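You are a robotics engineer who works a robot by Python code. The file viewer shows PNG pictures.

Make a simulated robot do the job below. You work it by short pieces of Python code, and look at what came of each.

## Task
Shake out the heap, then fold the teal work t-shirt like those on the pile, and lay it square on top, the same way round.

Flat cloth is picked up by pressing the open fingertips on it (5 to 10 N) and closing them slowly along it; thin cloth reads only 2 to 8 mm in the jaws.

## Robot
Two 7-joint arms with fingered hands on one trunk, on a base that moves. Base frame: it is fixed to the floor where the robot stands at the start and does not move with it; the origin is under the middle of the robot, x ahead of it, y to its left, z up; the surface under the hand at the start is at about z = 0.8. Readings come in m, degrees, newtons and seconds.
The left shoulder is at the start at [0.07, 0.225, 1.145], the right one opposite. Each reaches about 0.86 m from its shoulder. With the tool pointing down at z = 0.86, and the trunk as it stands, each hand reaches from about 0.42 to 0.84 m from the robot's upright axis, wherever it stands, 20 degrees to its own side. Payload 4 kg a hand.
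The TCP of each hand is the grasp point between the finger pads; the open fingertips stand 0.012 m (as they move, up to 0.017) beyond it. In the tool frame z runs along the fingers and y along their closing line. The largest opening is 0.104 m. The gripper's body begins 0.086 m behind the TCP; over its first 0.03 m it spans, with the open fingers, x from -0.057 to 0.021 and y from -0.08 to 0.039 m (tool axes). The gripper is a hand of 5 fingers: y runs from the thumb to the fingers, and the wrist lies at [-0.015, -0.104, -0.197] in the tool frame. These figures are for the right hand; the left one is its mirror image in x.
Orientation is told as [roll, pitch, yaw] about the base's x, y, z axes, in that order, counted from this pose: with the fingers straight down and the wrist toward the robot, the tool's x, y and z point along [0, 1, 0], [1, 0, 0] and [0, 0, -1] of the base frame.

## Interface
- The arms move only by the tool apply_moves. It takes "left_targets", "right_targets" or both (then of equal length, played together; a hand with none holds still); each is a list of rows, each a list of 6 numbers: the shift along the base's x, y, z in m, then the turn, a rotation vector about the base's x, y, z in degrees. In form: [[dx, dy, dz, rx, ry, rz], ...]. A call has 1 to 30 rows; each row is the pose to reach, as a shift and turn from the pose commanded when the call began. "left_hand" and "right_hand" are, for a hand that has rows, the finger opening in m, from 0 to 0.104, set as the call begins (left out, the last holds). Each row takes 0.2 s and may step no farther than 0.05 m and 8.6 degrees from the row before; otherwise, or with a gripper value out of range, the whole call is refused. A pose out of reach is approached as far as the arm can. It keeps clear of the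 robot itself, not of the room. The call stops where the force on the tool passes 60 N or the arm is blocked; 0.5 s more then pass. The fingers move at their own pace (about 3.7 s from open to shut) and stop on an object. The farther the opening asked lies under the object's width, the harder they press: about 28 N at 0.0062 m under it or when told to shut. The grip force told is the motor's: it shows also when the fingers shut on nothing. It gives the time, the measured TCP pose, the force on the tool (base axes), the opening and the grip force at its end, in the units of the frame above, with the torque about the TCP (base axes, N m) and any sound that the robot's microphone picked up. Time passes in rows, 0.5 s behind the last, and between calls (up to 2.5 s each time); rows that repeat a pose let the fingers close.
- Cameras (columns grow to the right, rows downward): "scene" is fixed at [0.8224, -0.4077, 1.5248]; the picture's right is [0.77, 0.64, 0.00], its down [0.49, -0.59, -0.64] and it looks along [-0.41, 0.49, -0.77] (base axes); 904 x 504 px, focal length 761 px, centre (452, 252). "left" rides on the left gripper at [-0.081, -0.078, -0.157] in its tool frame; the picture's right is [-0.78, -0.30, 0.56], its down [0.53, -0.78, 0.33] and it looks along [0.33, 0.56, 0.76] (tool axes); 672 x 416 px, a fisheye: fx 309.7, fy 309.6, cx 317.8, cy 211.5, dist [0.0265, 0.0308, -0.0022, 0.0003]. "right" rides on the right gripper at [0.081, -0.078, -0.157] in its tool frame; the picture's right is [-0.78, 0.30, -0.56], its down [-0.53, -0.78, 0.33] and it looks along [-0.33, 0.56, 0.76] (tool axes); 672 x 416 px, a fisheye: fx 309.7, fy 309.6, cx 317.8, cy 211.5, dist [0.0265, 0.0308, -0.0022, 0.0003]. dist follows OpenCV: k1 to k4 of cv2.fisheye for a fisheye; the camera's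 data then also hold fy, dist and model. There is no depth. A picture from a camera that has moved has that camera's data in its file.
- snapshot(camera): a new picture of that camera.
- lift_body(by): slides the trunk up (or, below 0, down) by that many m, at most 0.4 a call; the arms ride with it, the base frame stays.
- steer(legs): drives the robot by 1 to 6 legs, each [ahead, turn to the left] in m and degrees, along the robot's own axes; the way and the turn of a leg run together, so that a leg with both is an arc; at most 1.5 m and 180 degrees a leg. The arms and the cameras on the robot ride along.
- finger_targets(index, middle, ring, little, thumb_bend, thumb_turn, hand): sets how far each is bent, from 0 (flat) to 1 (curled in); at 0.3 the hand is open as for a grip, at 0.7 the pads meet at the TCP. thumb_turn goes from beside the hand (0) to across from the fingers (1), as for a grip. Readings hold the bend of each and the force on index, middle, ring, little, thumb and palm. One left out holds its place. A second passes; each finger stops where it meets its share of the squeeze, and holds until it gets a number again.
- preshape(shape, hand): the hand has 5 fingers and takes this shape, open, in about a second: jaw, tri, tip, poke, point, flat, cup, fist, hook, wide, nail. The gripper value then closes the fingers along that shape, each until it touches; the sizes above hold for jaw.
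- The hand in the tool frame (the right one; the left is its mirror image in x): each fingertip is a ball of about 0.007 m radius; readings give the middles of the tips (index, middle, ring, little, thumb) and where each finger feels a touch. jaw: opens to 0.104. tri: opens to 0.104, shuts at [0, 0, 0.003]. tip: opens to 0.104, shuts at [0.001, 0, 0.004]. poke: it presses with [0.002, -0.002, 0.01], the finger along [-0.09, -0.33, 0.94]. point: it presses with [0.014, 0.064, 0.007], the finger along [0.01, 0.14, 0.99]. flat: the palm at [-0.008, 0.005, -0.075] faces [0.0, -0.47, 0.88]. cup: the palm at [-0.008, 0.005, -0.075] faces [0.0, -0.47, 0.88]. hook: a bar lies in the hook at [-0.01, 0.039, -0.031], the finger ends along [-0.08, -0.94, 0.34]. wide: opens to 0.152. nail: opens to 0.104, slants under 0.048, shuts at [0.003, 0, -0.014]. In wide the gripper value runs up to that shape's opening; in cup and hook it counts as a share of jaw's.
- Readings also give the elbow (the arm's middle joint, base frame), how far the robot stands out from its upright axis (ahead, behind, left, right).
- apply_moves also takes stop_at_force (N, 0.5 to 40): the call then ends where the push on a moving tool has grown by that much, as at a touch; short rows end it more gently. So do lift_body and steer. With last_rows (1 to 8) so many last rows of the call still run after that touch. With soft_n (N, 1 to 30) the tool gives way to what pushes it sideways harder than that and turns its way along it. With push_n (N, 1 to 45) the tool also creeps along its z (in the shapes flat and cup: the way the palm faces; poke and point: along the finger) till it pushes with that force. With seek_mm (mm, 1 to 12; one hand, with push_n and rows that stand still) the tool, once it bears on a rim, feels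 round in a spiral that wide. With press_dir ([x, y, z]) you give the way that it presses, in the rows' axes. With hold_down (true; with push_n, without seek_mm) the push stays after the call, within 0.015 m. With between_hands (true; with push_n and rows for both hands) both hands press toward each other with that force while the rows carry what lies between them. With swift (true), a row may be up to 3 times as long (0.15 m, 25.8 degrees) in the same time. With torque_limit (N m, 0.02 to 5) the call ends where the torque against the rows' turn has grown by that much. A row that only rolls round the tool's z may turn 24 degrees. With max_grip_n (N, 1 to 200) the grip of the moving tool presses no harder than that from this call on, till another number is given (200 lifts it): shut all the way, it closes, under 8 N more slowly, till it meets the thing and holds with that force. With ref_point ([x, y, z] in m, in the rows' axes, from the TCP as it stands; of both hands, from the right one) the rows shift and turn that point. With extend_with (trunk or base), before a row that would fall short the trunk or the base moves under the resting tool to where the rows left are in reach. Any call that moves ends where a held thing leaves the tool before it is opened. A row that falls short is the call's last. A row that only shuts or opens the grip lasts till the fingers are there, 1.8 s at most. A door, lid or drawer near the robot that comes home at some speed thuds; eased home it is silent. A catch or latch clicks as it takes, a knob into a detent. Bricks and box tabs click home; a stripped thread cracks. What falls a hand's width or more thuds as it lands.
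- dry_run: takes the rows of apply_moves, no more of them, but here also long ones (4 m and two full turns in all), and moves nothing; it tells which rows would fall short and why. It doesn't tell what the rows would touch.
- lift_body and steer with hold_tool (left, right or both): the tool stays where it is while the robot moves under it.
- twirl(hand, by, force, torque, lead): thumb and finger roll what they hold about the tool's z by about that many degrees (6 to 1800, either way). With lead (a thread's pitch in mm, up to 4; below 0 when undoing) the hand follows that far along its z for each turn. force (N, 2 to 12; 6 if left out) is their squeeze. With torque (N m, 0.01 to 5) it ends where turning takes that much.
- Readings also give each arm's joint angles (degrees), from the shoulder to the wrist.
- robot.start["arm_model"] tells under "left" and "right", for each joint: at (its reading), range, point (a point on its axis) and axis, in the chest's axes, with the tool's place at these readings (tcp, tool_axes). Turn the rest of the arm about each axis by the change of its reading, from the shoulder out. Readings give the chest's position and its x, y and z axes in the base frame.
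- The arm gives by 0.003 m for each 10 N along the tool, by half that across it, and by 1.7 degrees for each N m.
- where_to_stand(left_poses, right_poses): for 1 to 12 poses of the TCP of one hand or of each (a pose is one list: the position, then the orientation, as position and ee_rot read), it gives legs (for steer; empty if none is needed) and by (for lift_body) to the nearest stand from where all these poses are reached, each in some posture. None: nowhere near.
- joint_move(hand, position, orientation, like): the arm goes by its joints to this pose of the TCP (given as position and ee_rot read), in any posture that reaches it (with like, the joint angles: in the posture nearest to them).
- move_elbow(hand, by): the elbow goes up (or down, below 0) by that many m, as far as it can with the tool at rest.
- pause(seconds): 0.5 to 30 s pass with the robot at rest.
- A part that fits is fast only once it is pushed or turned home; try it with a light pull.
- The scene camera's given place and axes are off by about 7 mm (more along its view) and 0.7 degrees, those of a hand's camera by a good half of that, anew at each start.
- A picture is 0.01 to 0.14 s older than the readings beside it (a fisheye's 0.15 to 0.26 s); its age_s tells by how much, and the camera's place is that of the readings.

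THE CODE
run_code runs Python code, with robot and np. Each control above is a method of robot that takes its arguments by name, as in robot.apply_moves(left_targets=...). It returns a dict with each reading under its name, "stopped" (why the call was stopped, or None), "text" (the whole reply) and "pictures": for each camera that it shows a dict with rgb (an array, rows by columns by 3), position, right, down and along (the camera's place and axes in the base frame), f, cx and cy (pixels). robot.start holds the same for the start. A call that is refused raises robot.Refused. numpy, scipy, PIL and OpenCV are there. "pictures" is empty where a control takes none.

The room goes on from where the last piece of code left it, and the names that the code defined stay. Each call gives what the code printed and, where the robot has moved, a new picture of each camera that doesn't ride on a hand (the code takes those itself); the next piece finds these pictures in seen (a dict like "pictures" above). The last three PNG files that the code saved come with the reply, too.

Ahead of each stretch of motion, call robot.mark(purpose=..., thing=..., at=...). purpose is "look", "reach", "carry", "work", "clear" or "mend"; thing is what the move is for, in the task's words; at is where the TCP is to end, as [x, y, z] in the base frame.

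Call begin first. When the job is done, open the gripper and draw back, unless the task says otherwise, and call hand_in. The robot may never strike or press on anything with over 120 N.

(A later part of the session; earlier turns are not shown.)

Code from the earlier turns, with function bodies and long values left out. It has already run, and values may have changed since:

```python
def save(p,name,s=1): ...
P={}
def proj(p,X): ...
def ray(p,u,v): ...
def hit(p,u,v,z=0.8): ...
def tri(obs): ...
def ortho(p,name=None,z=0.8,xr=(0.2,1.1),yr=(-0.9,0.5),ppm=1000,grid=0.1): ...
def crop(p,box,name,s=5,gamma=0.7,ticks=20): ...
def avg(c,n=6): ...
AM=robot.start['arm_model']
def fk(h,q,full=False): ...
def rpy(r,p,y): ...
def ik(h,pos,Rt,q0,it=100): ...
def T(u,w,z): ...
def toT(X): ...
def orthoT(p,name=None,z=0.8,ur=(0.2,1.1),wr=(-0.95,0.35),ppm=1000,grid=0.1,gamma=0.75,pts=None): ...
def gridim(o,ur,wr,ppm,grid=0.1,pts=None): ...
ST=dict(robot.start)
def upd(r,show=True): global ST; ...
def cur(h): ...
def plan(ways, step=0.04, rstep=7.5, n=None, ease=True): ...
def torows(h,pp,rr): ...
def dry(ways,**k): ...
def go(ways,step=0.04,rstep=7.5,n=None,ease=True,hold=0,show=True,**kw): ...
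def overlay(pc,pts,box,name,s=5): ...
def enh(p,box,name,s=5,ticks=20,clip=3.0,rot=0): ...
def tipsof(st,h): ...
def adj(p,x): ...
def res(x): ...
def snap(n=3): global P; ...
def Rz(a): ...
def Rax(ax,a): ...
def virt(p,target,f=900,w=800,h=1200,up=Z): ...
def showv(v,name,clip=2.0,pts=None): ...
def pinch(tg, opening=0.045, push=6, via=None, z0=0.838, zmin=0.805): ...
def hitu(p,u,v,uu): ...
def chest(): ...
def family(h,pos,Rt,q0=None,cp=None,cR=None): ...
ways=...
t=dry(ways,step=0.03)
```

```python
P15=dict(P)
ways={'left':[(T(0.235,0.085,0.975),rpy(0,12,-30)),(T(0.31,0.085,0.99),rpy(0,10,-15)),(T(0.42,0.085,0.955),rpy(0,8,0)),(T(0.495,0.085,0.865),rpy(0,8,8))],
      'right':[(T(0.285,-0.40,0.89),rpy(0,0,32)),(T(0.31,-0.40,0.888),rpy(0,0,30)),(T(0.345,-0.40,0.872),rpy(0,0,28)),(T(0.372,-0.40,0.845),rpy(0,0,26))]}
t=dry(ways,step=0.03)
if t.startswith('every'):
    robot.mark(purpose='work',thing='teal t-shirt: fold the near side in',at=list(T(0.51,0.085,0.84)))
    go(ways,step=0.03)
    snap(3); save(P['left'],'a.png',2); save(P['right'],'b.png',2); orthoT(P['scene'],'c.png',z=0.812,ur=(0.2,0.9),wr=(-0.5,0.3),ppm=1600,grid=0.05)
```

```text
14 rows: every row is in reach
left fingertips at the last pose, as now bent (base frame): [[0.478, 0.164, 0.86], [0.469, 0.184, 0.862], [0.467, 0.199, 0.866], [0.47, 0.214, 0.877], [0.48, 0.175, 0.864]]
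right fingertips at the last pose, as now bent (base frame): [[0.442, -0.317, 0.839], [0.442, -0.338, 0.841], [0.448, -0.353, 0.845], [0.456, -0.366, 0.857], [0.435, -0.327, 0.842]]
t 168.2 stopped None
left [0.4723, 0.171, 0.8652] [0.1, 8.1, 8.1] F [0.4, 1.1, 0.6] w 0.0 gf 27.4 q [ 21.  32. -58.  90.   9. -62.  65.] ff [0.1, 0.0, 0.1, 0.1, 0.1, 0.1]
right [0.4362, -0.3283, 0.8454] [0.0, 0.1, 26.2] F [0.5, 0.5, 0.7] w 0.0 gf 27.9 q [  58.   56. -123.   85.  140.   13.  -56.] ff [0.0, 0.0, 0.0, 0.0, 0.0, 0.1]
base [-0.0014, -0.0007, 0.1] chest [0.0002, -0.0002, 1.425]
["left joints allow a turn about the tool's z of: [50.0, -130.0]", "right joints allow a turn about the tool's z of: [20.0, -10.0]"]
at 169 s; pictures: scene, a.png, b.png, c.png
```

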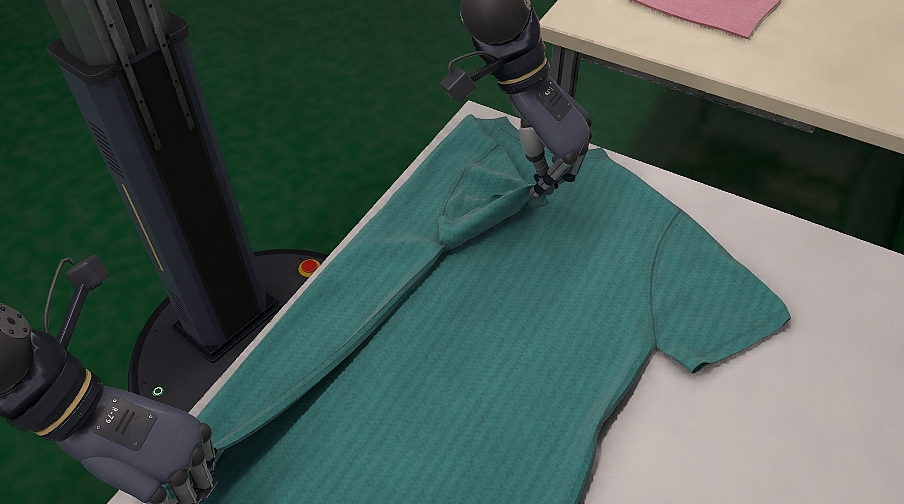

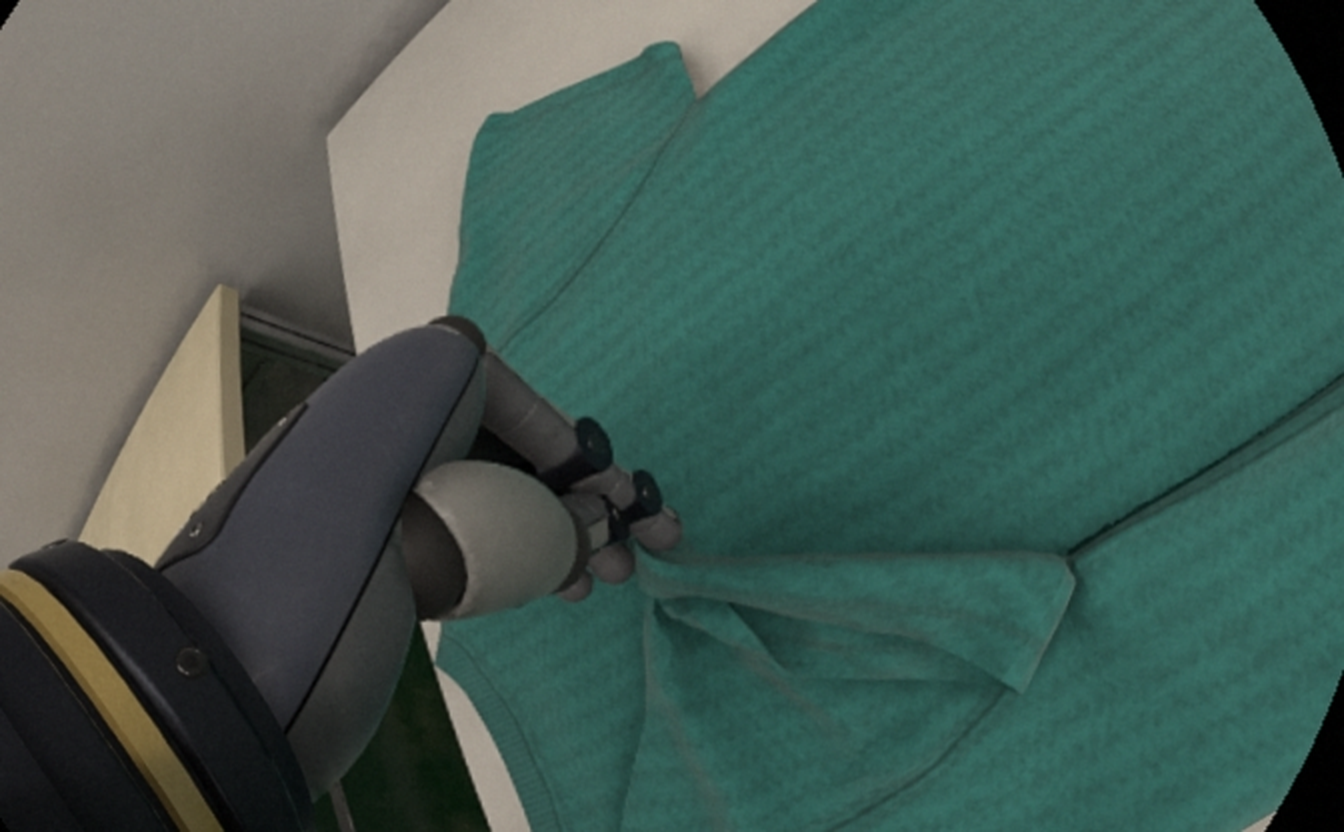

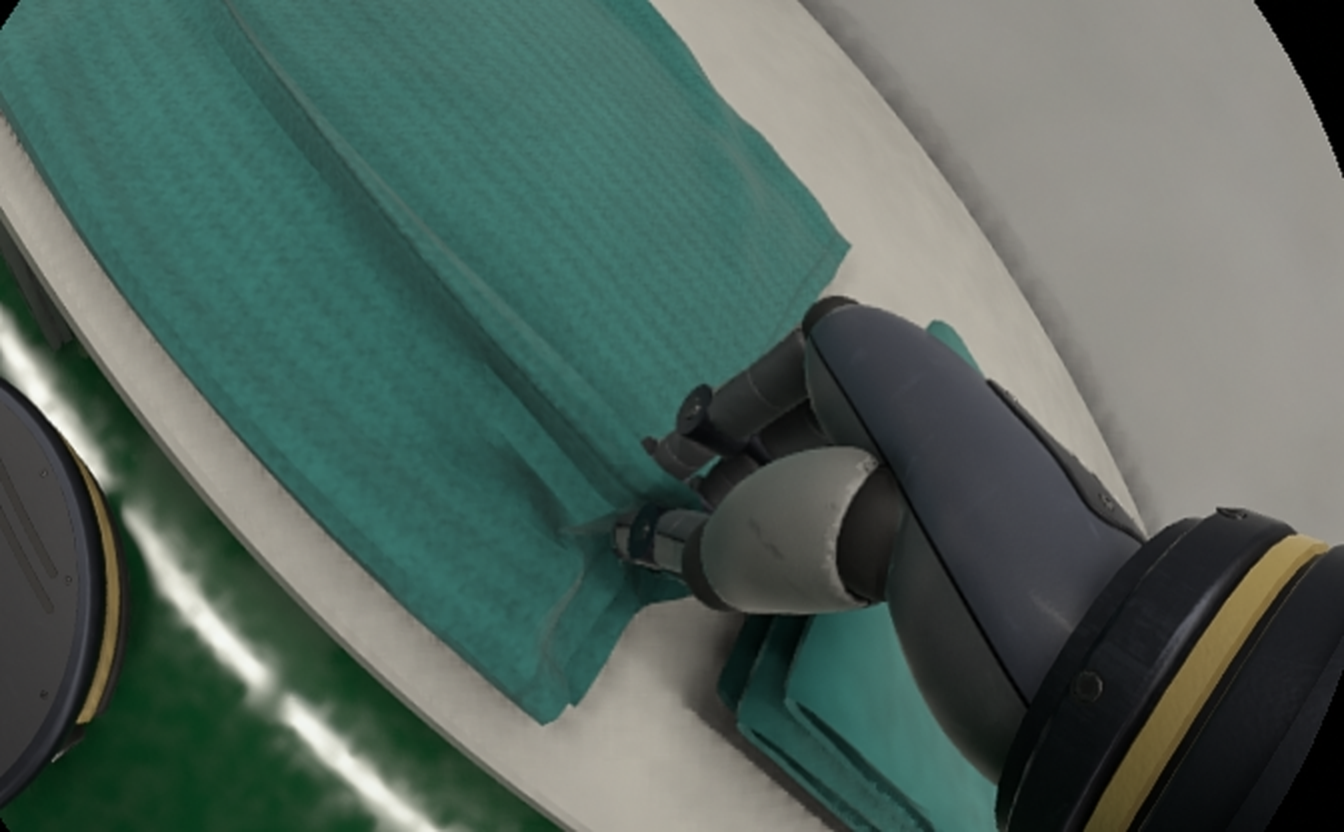

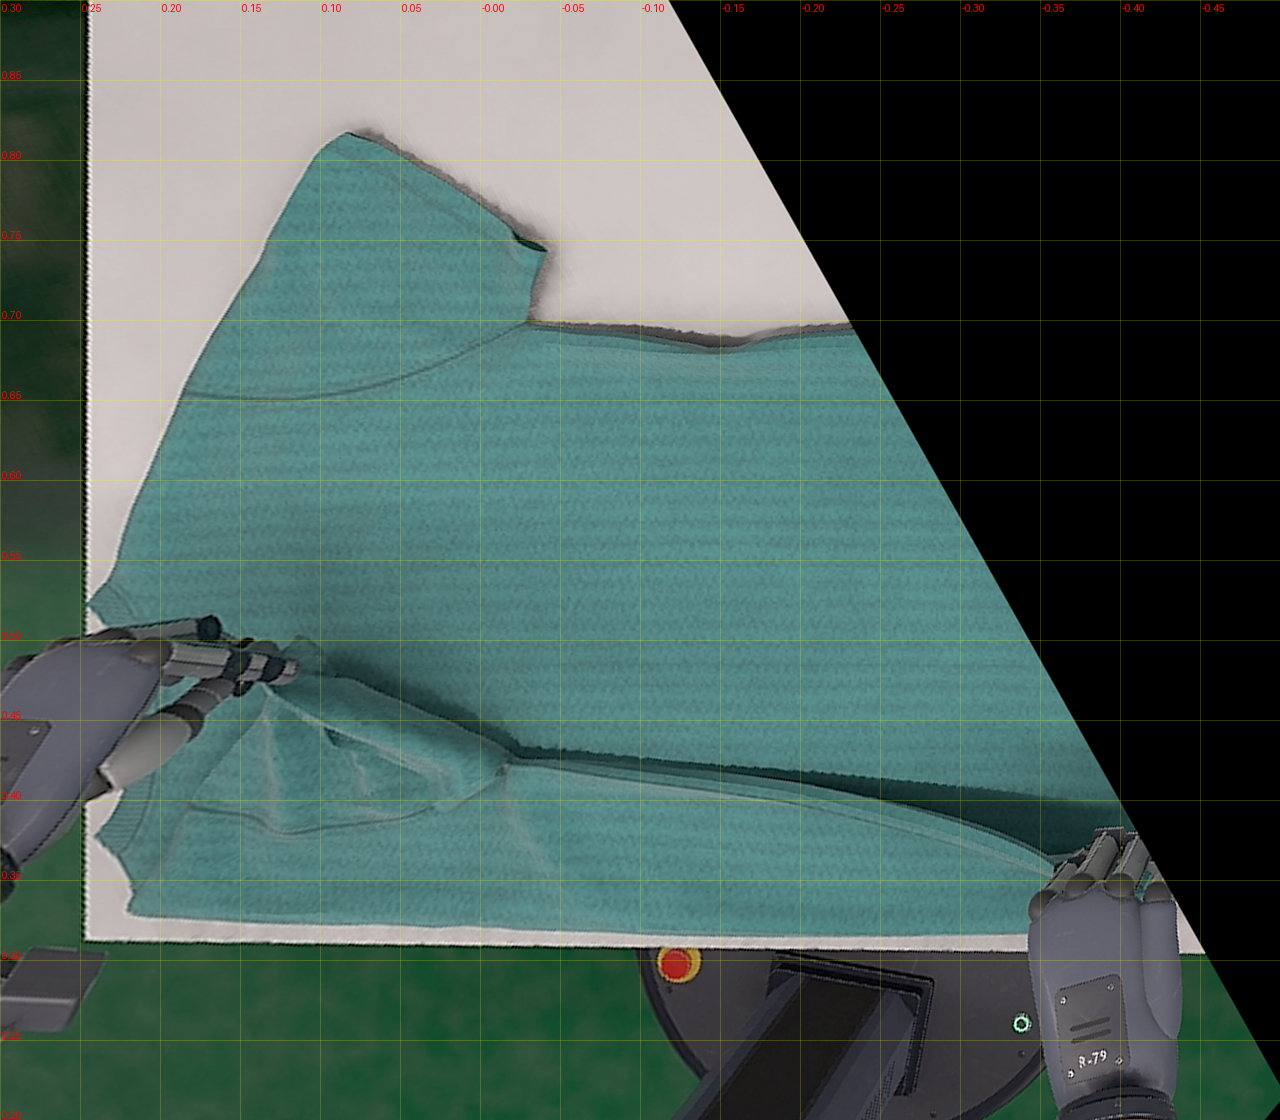

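```python
go({'left':[(T(0.50,0.085,0.832),rpy(0,8,8))],'right':[(T(0.382,-0.40,0.828),rpy(0,0,24))]},n=3,show=False)
robot.mark(purpose='clear',thing='near flap of the teal t-shirt',at=list(T(0.51,0.085,0.90)))
upd(robot.apply_moves(left_targets=[[0]*6],right_targets=[[0]*6],left_hand=0.035,right_hand=0.035),False)
ways={'left':[(T(0.515,0.085,0.90),rpy(0,4,8)),(T(0.64,0.08,1.05),rpy(0,-5,5)),(T(0.77,0.075,1.14),rpy(0,-8,0))],
      'right':[(T(0.40,-0.395,0.90),rpy(0,-5,26)),(T(0.54,-0.395,1.05),rpy(5,-15,25)),(T(0.67,-0.395,1.14),rpy(0,-8,15))]}
t=dry(ways)
if t.startswith('every'):
    robot.mark(purpose='reach',thing='far sleeve and far hem corner of the teal t-shirt',at=list(T(0.80,0.07,0.815)))
    go(ways,step=0.042)
    snap(6); P16=dict(P); orthoT(P['left'],'a.png',z=0.81,ur=(0.25,0.9),wr=(-0.55,0.3),ppm=1400,grid=0.05); orthoT(P['right'],'b.png',z=0.81,ur=(0.25,0.9),wr=(-0.9,0.1),ppm=1400,grid=0.05); orthoT(P['scene'],'c.png',z=0.81,ur=(0.25,0.9),wr=(-0.55,0.3),ppm=1400,grid=0.05)
```

```text
12 rows: right hand would fall short: row 10, 11 (row 10: joint 3, 5 at its end (1 is at the shoulder); short by 0.01 m and 2.0 degrees; another posture of the arm reaches the last pose; with extend_with the robot looks for a place from which the rows are in reach)
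left fingertips at the last pose, as now bent (base frame): [[0.77, 0.204, 1.14], [0.769, 0.221, 1.14], [0.769, 0.237, 1.144], [0.769, 0.253, 1.156], [0.719, 0.21, 1.134]]
right fingertips at the last pose, as now bent (base frame): [[0.752, -0.258, 1.14], [0.757, -0.274, 1.14], [0.76, -0.291, 1.144], [0.764, -0.305, 1.156], [0.705, -0.276, 1.133]]
at 171 s; pictures: scene
```

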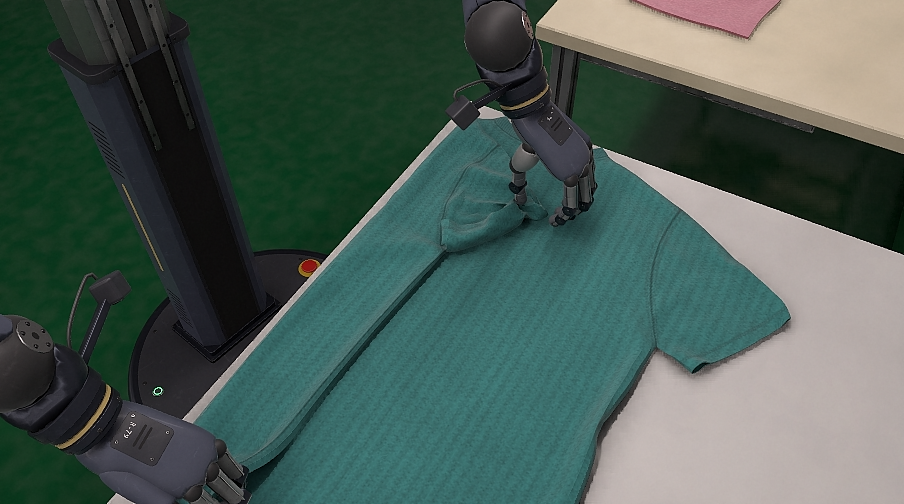

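```python
ways={'left':[(T(0.515,0.085,0.90),rpy(0,4,8)),(T(0.64,0.08,1.05),rpy(0,-5,5)),(T(0.77,0.075,1.14),rpy(0,-8,0))],
      'right':[(T(0.395,-0.395,0.89),rpy(0,-3,26)),(T(0.44,-0.395,0.96),rpy(0,-6,26)),(T(0.48,-0.395,1.01),rpy(0,-8,26))]}
t=dry(ways)
if t.startswith('every'):
    robot.mark(purpose='reach',thing='far sleeve and far hem corner of the teal t-shirt',at=list(T(0.80,0.07,0.815)))
    go(ways,step=0.042,show=False)
    pos=T(0.665,-0.395,1.14); c,Rc=chest()
    q,e=ik('right',pos-c,rpy(0,-3,12),[65,45,-80,70,40,-50,50]); print(q,e)
    upd(robot.joint_move(hand='right',position=list(pos),orientation=[0,-3,12],like=[float(x) for x in q]))
    snap(6); P16=dict(P); orthoT(P['left'],'a.png',z=0.81,ur=(0.25,0.9),wr=(-0.55,0.3),ppm=1400,grid=0.05); orthoT(P['right'],'b.png',z=0.81,ur=(0.25,0.9),wr=(-0.9,0.1),ppm=1400,grid=0.05); orthoT(P['scene'],'c.png',z=0.81,ur=(0.25,0.9),wr=(-0.55,0.3),ppm=1400,grid=0.05)
```

```text
12 rows: every row is in reach
left fingertips at the last pose, as now bent (base frame): [[0.77, 0.204, 1.14], [0.769, 0.221, 1.14], [0.769, 0.237, 1.144], [0.769, 0.253, 1.156], [0.719, 0.21, 1.134]]
right fingertips at the last pose, as now bent (base frame): [[0.562, -0.287, 1.01], [0.57, -0.302, 1.01], [0.577, -0.318, 1.014], [0.583, -0.331, 1.026], [0.519, -0.315, 1.003]]
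[ 74.092  39.82  -78.345  65.402  67.294 -47.391  17.387] 0.00013081754603583656
t 177.6 stopped None
left [0.7451, 0.21, 1.1404] [0.0, -8.3, -0.2] F [-0.3, -0.1, 1.7] w 0.0366 gf 0.0 q [ 59.  26. -50.  68.  32. -60.  33.] ff [0.0, 0.0, 0.1, 0.0, 0.0, 0.0]
right [0.7248, -0.2706, 1.1402] [-0.1, -3.0, 12.1] F [0.9, -0.5, 0.2] w 0.0366 gf 0.0 q [ 72.  40. -75.  66.  65. -49.  17.] ff [0.0, 0.0, 0.0, 0.1, 0.1, 0.0]
base [-0.0014, -0.0007, 0.1] chest [0.0003, -0.0, 1.4253]
at 178 s; pictures: scene, a.png, b.png, c.png
```

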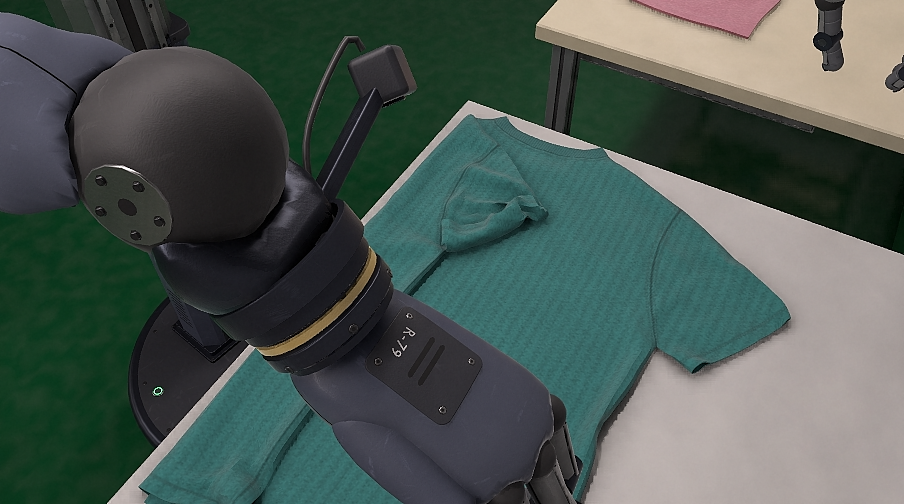

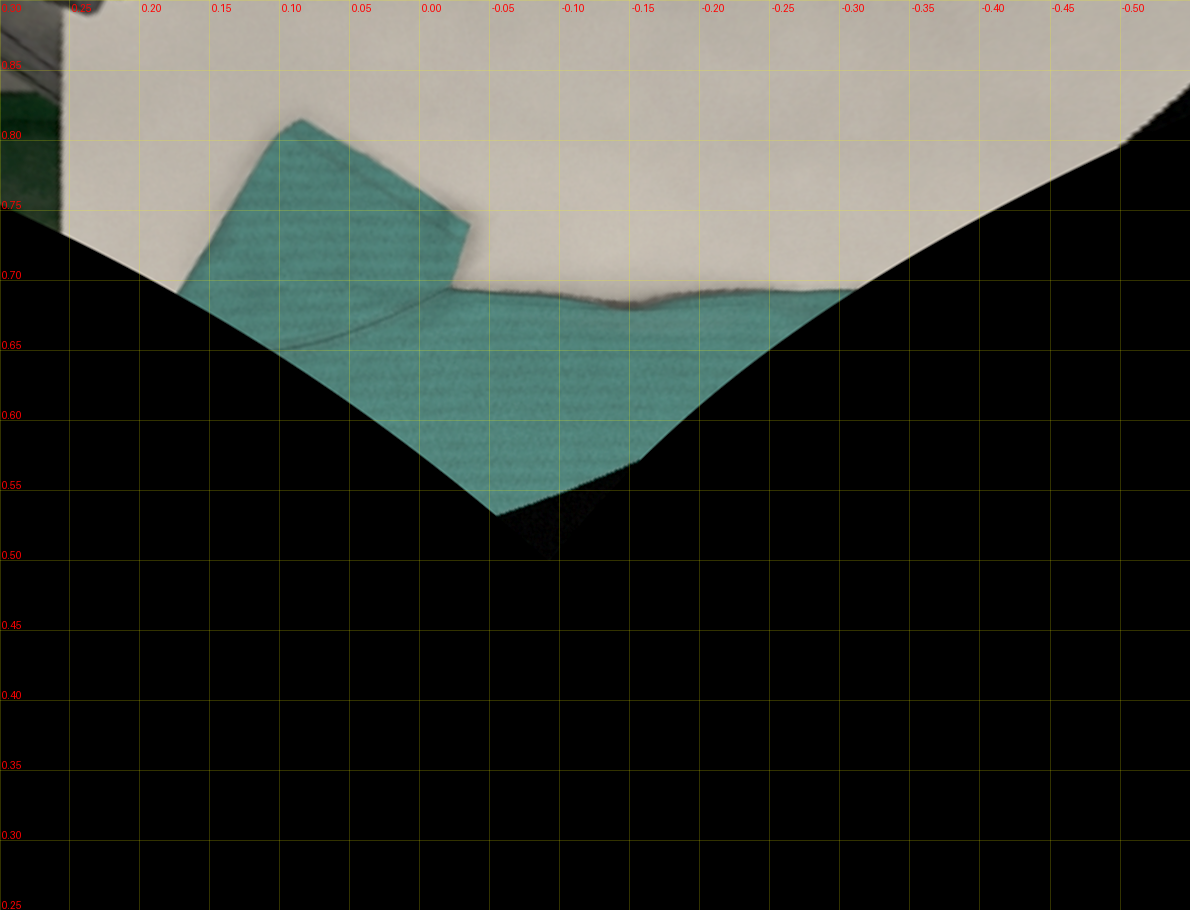

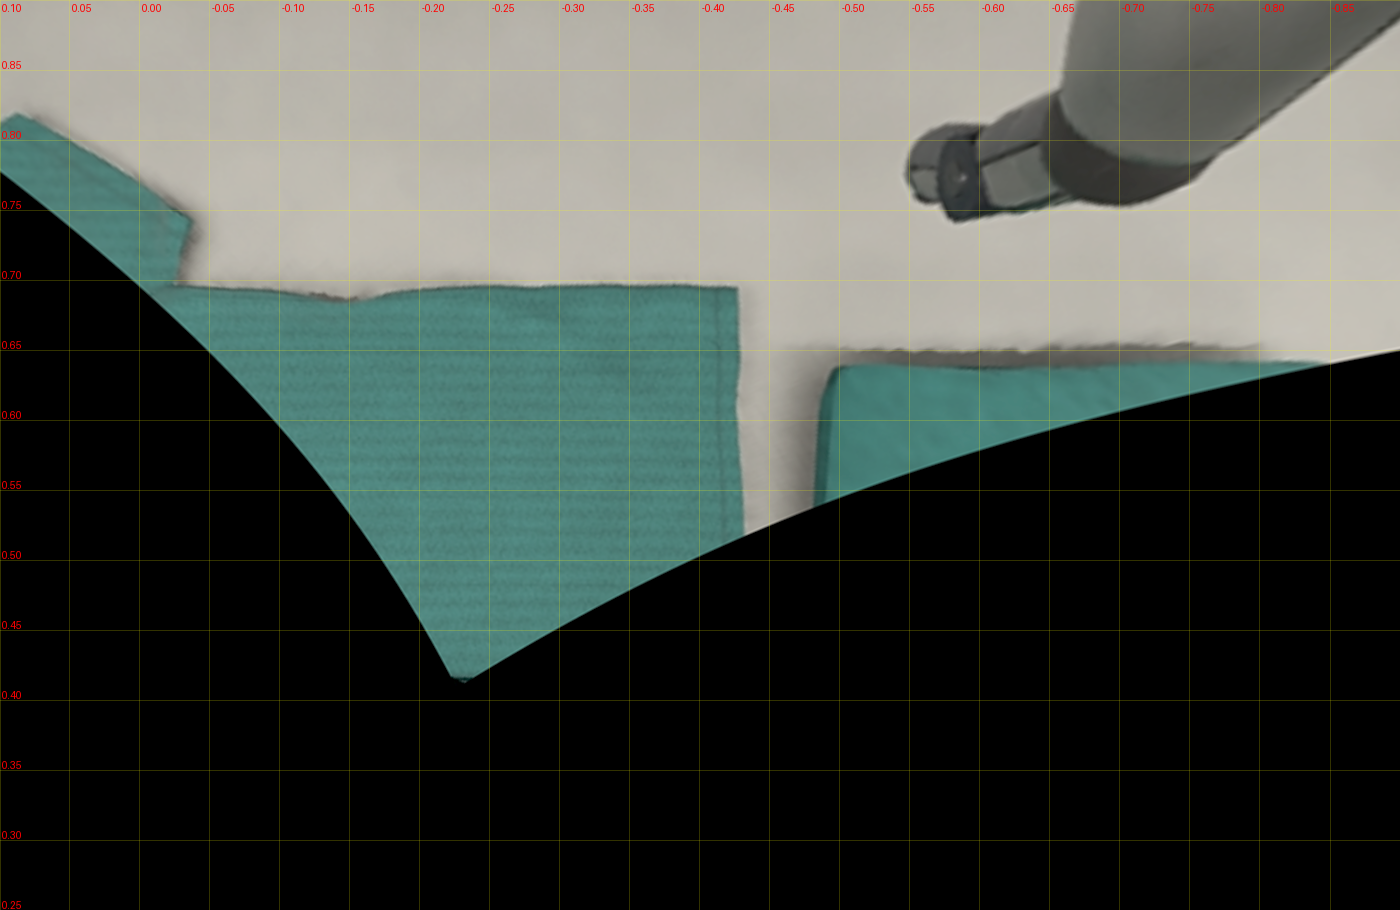

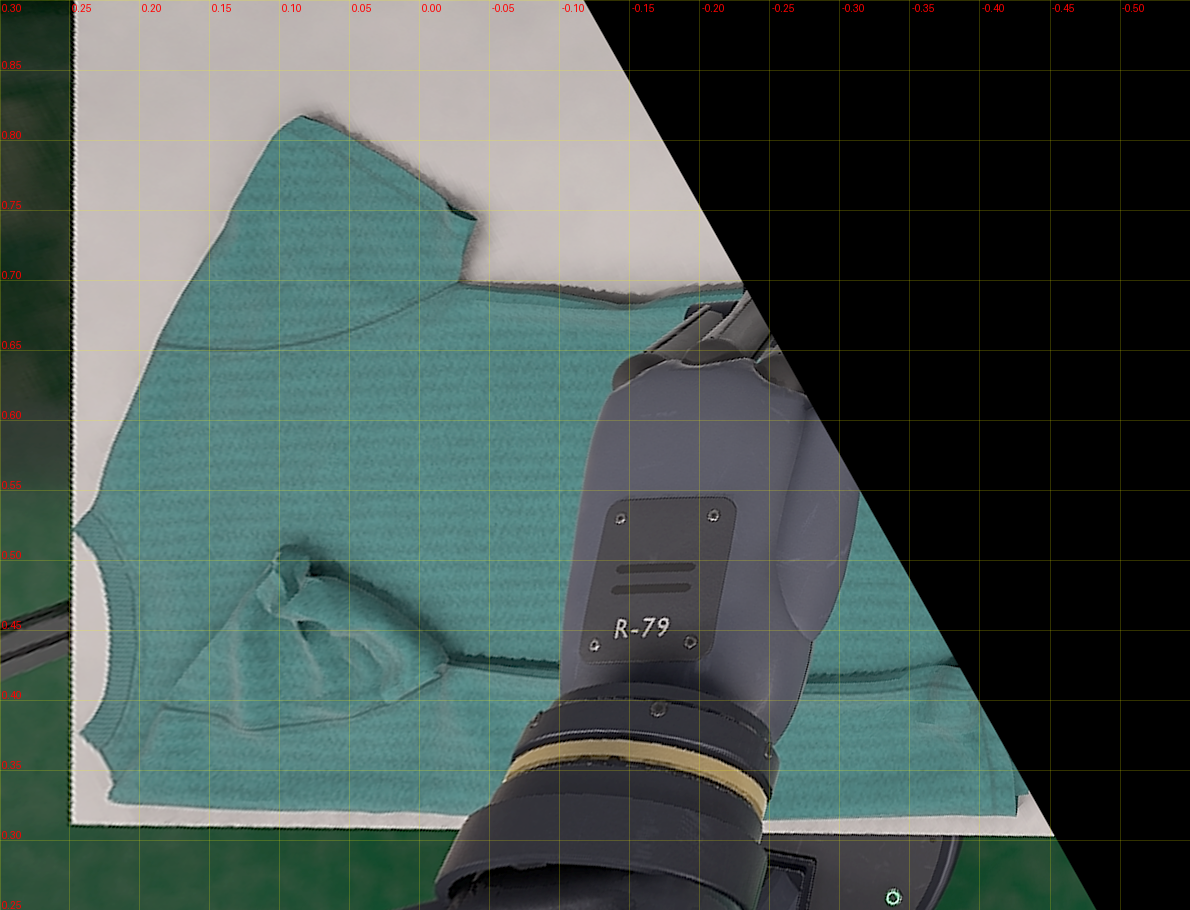

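```python
enh(P['scene'],(420,130,580,270),'a.png',8,clip=2)
```

```text
at 178 s; pictures: a.png
```

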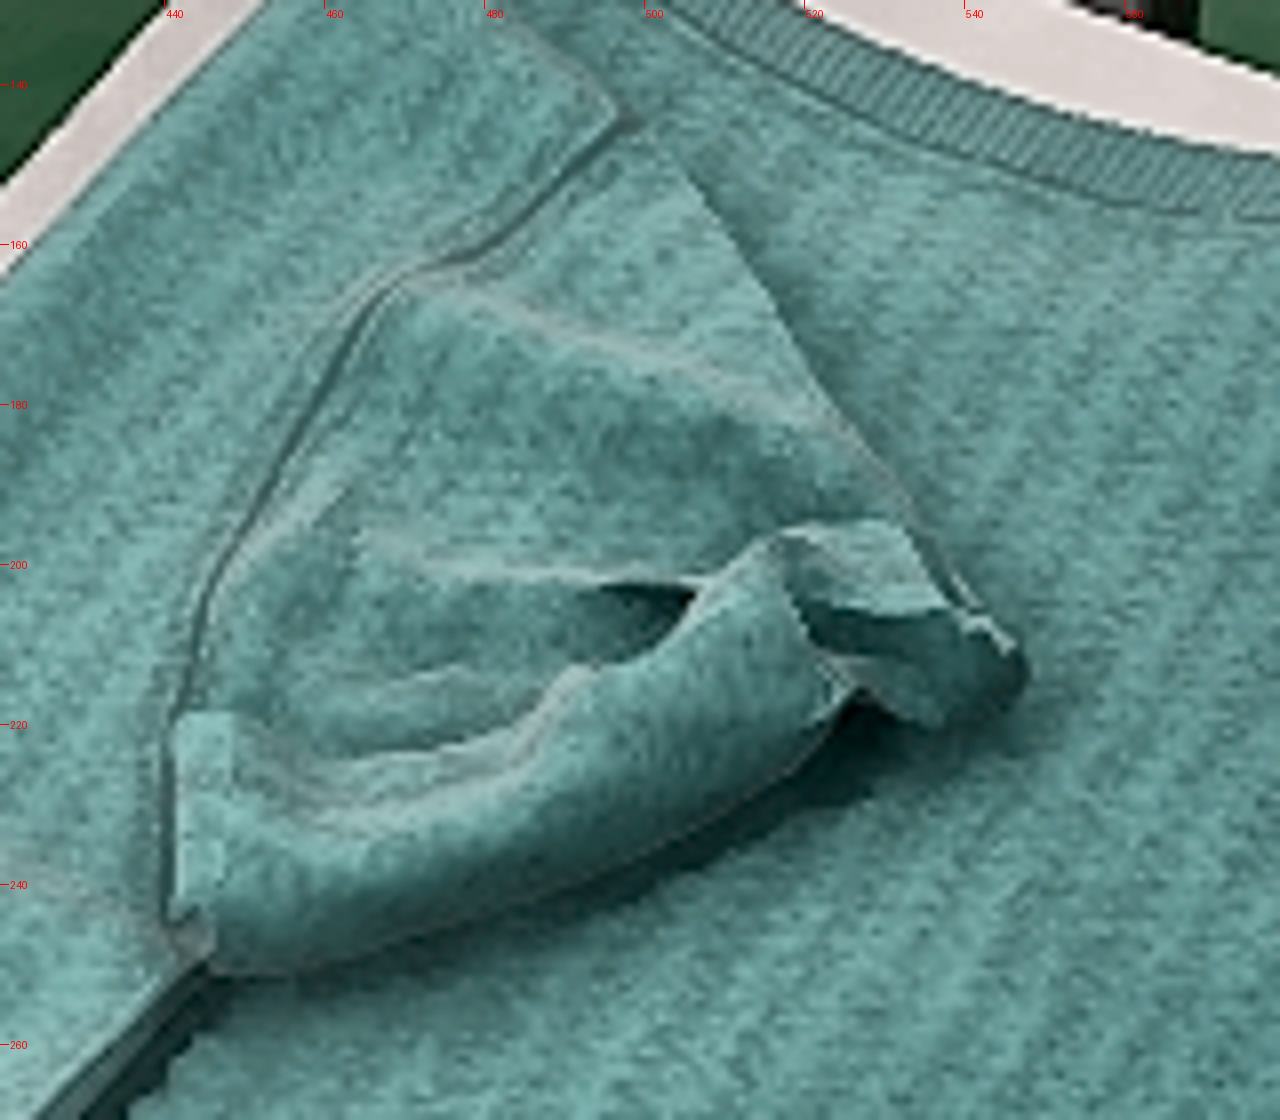

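```python
robot.mark(purpose='reach',thing='far sleeve and far hem corner of the teal t-shirt',at=list(T(0.80,0.072,0.815)))
upd(robot.lift_body(by=-0.25),False)
ok=pinch({'left':(0.799,0.070,rpy(0,0,0)),'right':(0.682,-0.402,rpy(0,0,14))},opening=0.035,z0=0.832)
snap(3); save(P['left'],'a.png',1.5); save(P['right'],'b.png',1.5)
```

```text
2 rows: every row is in reach
left fingertips at the last pose, as now bent (base frame): [[0.799, 0.205, 0.828], [0.798, 0.222, 0.828], [0.799, 0.238, 0.832], [0.8, 0.254, 0.844], [0.749, 0.211, 0.829]]
right fingertips at the last pose, as now bent (base frame): [[0.765, -0.263, 0.826], [0.769, -0.28, 0.826], [0.773, -0.296, 0.83], [0.778, -0.31, 0.842], [0.717, -0.282, 0.828]]
touch [('left', array([0.799, 0.07 , 0.813]), [0.4, 0.8, 0.7]), ('right', array([ 0.681, -0.402,  0.813]), [0.5, 0.7, 0.3])] stopped in row 5 (left hand): the force on the tool changed by as much as was asked; the commanded pose now lies on the row's line, as far along as the tool got
press [('left', array([0.799, 0.07 , 0.813]), [0.5, 0.8, 6.0]), ('right', array([ 0.681, -0.402,  0.813]), [0.8, 0.5, 4.7])]
t 188.2 stopped None
left [0.7736, 0.21, 0.813] [0.1, -0.1, -0.3] F [0.4, 0.3, 5.4] w 0.0 gf 27.9 q [ 64.  13. -50.  35.  38. -50.  18.] ff [0.0, 0.0, 0.1, 0.0, 0.0, 0.1]
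right [0.7423, -0.2749, 0.8131] [-0.2, -0.4, 14.2] F [-0.1, 0.8, 7.0] w 0.0 gf 28.0 q [ 67.  30. -72.  46.  72. -43.   0.] ff [0.1, 0.2, 0.1, 0.0, 0.0, 0.0]
base [-0.0014, -0.0007, 0.1] chest [-0.0017, -0.0001, 1.1749]
at 190 s; pictures: scene, a.png, b.png
```

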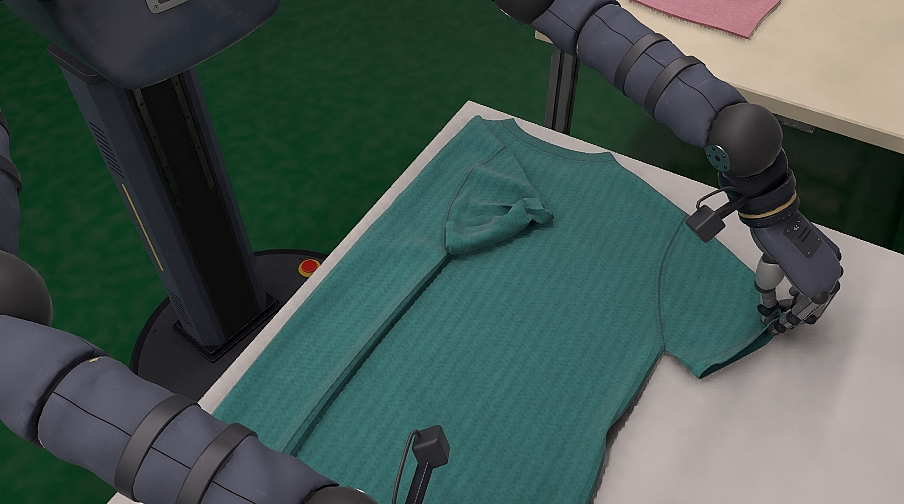

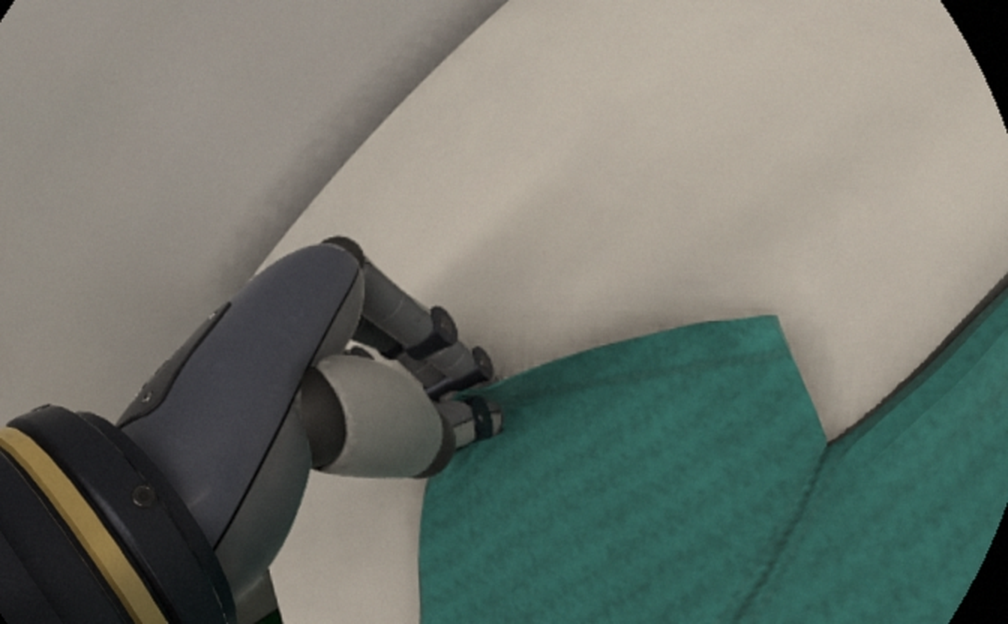

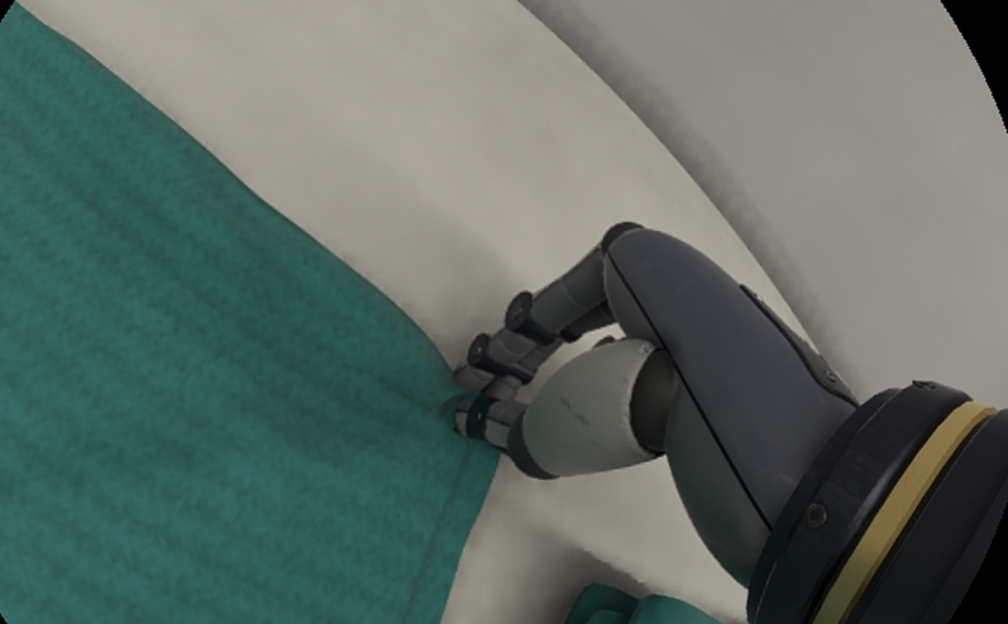

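```python
orthoT(P['scene'],'a.png',z=0.808,ur=(0.28,0.85),wr=(-0.35,0.3),ppm=2000,grid=0.05)
orthoT(P16['right'],'b.png',z=0.848,ur=(0.5,0.7),wr=(-0.9,-0.4),ppm=2000,grid=0.05)
```

```text
at 190 s; pictures: a.png, b.png
```

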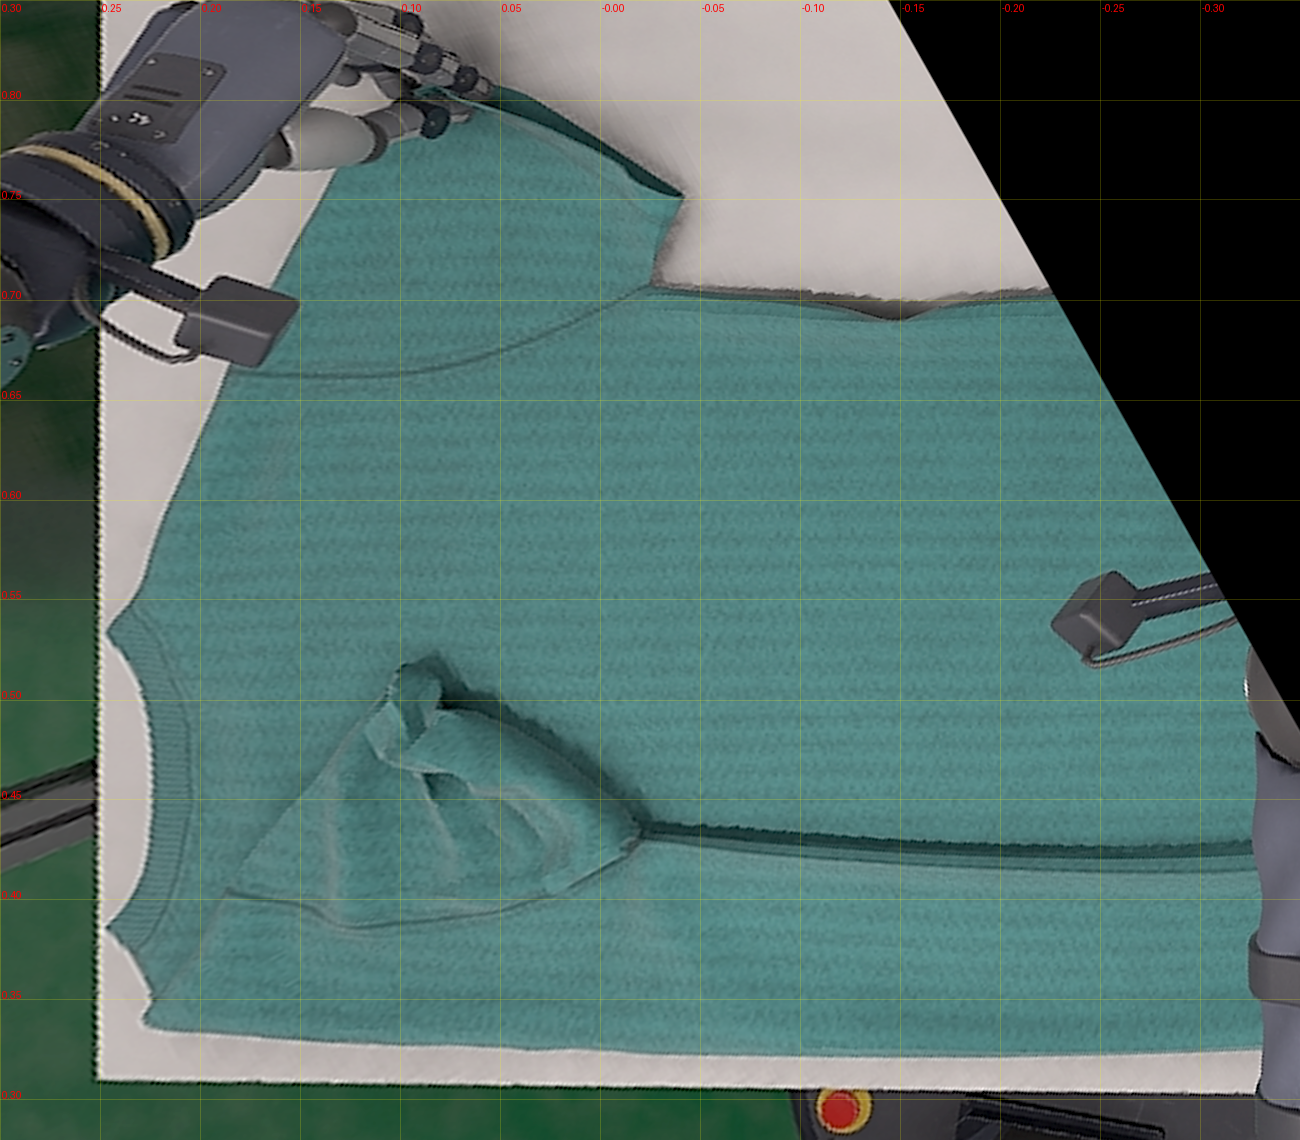

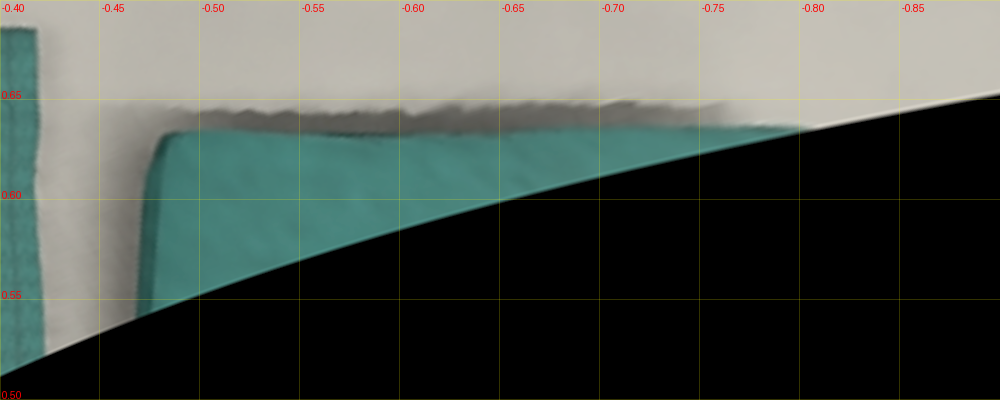

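```python
def arc(fu,r,angs,w,Rs): return [(T(fu+rr*np.cos(np.radians(a)),w,0.812+rr*np.sin(np.radians(a))),R) for a,rr,R in zip(angs,r,Rs)]
angs=[30,60,90,120,152]
ways={'left':arc(0.60,[0.19,0.182,0.18,0.178,0.178],angs,0.066,[rpy(0,p,y) for p,y in ((-5,0),(-8,0),(-8,0),(-8,0),(-8,0))]),
      'right':arc(0.595,[0.085,0.082,0.08,0.078,0.076],angs,-0.402,[rpy(0,p,y) for p,y in ((-2,15),(-4,16),(-6,18),(-8,20),(-8,20))])}
print(toT(ways['left'][-1][0]),toT(ways['right'][-1][0]))
t=dry(ways,step=0.03)
if t.startswith('every'):
    robot.mark(purpose='work',thing='teal t-shirt: fold the far side in',at=list(T(0.41,0.066,0.84)))
    go(ways,step=0.03)
    snap(3); save(P['left'],'a.png',1.5); orthoT(P['right'],'b.png',z=0.81,ur=(0.28,0.75),wr=(-0.55,0.0),ppm=1600,grid=0.05); orthoT(P['scene'],'c.png',z=0.81,ur=(0.28,0.75),wr=(-0.45,0.3),ppm=1800,grid=0.05)
```

```text
[0.443 0.066 0.896] [ 0.528 -0.402  0.848]
18 rows: every row is in reach
left fingertips at the last pose, as now bent (base frame): [[0.43, 0.138, 0.887], [0.427, 0.153, 0.887], [0.424, 0.171, 0.891], [0.425, 0.187, 0.904], [0.421, 0.144, 0.888]]
right fingertips at the last pose, as now bent (base frame): [[0.595, -0.294, 0.838], [0.598, -0.307, 0.838], [0.6, -0.329, 0.842], [0.604, -0.342, 0.854], [0.582, -0.305, 0.838]]
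t 194.0 stopped None
left [0.4249, 0.1445, 0.8911] [0.1, -7.7, 0.0] F [0.4, 0.2, 0.9] w 0.0 gf 27.6 q [ 34.  45. -57. 140.  13. -96.  68.] ff [0.0, 0.0, 0.1, 0.1, 0.0, 0.1]
right [0.5906, -0.3023, 0.8429] [0.4, -7.5, 19.9] F [1.6, 1.3, 1.0] w 0.0 gf 27.8 q [ 56.  63. -72.  98.  58. -37.  22.] ff [0.0, 0.0, 0.1, 0.0, 0.0, 0.1]
base [-0.0014, -0.0007, 0.1] chest [0.0002, -0.0, 1.1745]
["left joints allow a turn about the tool's z of: [270.0, -20.0]", "right joints allow a turn about the tool's z of: [160.0, -170.0]"]
at 194 s; pictures: scene, a.png, b.png, c.png
```

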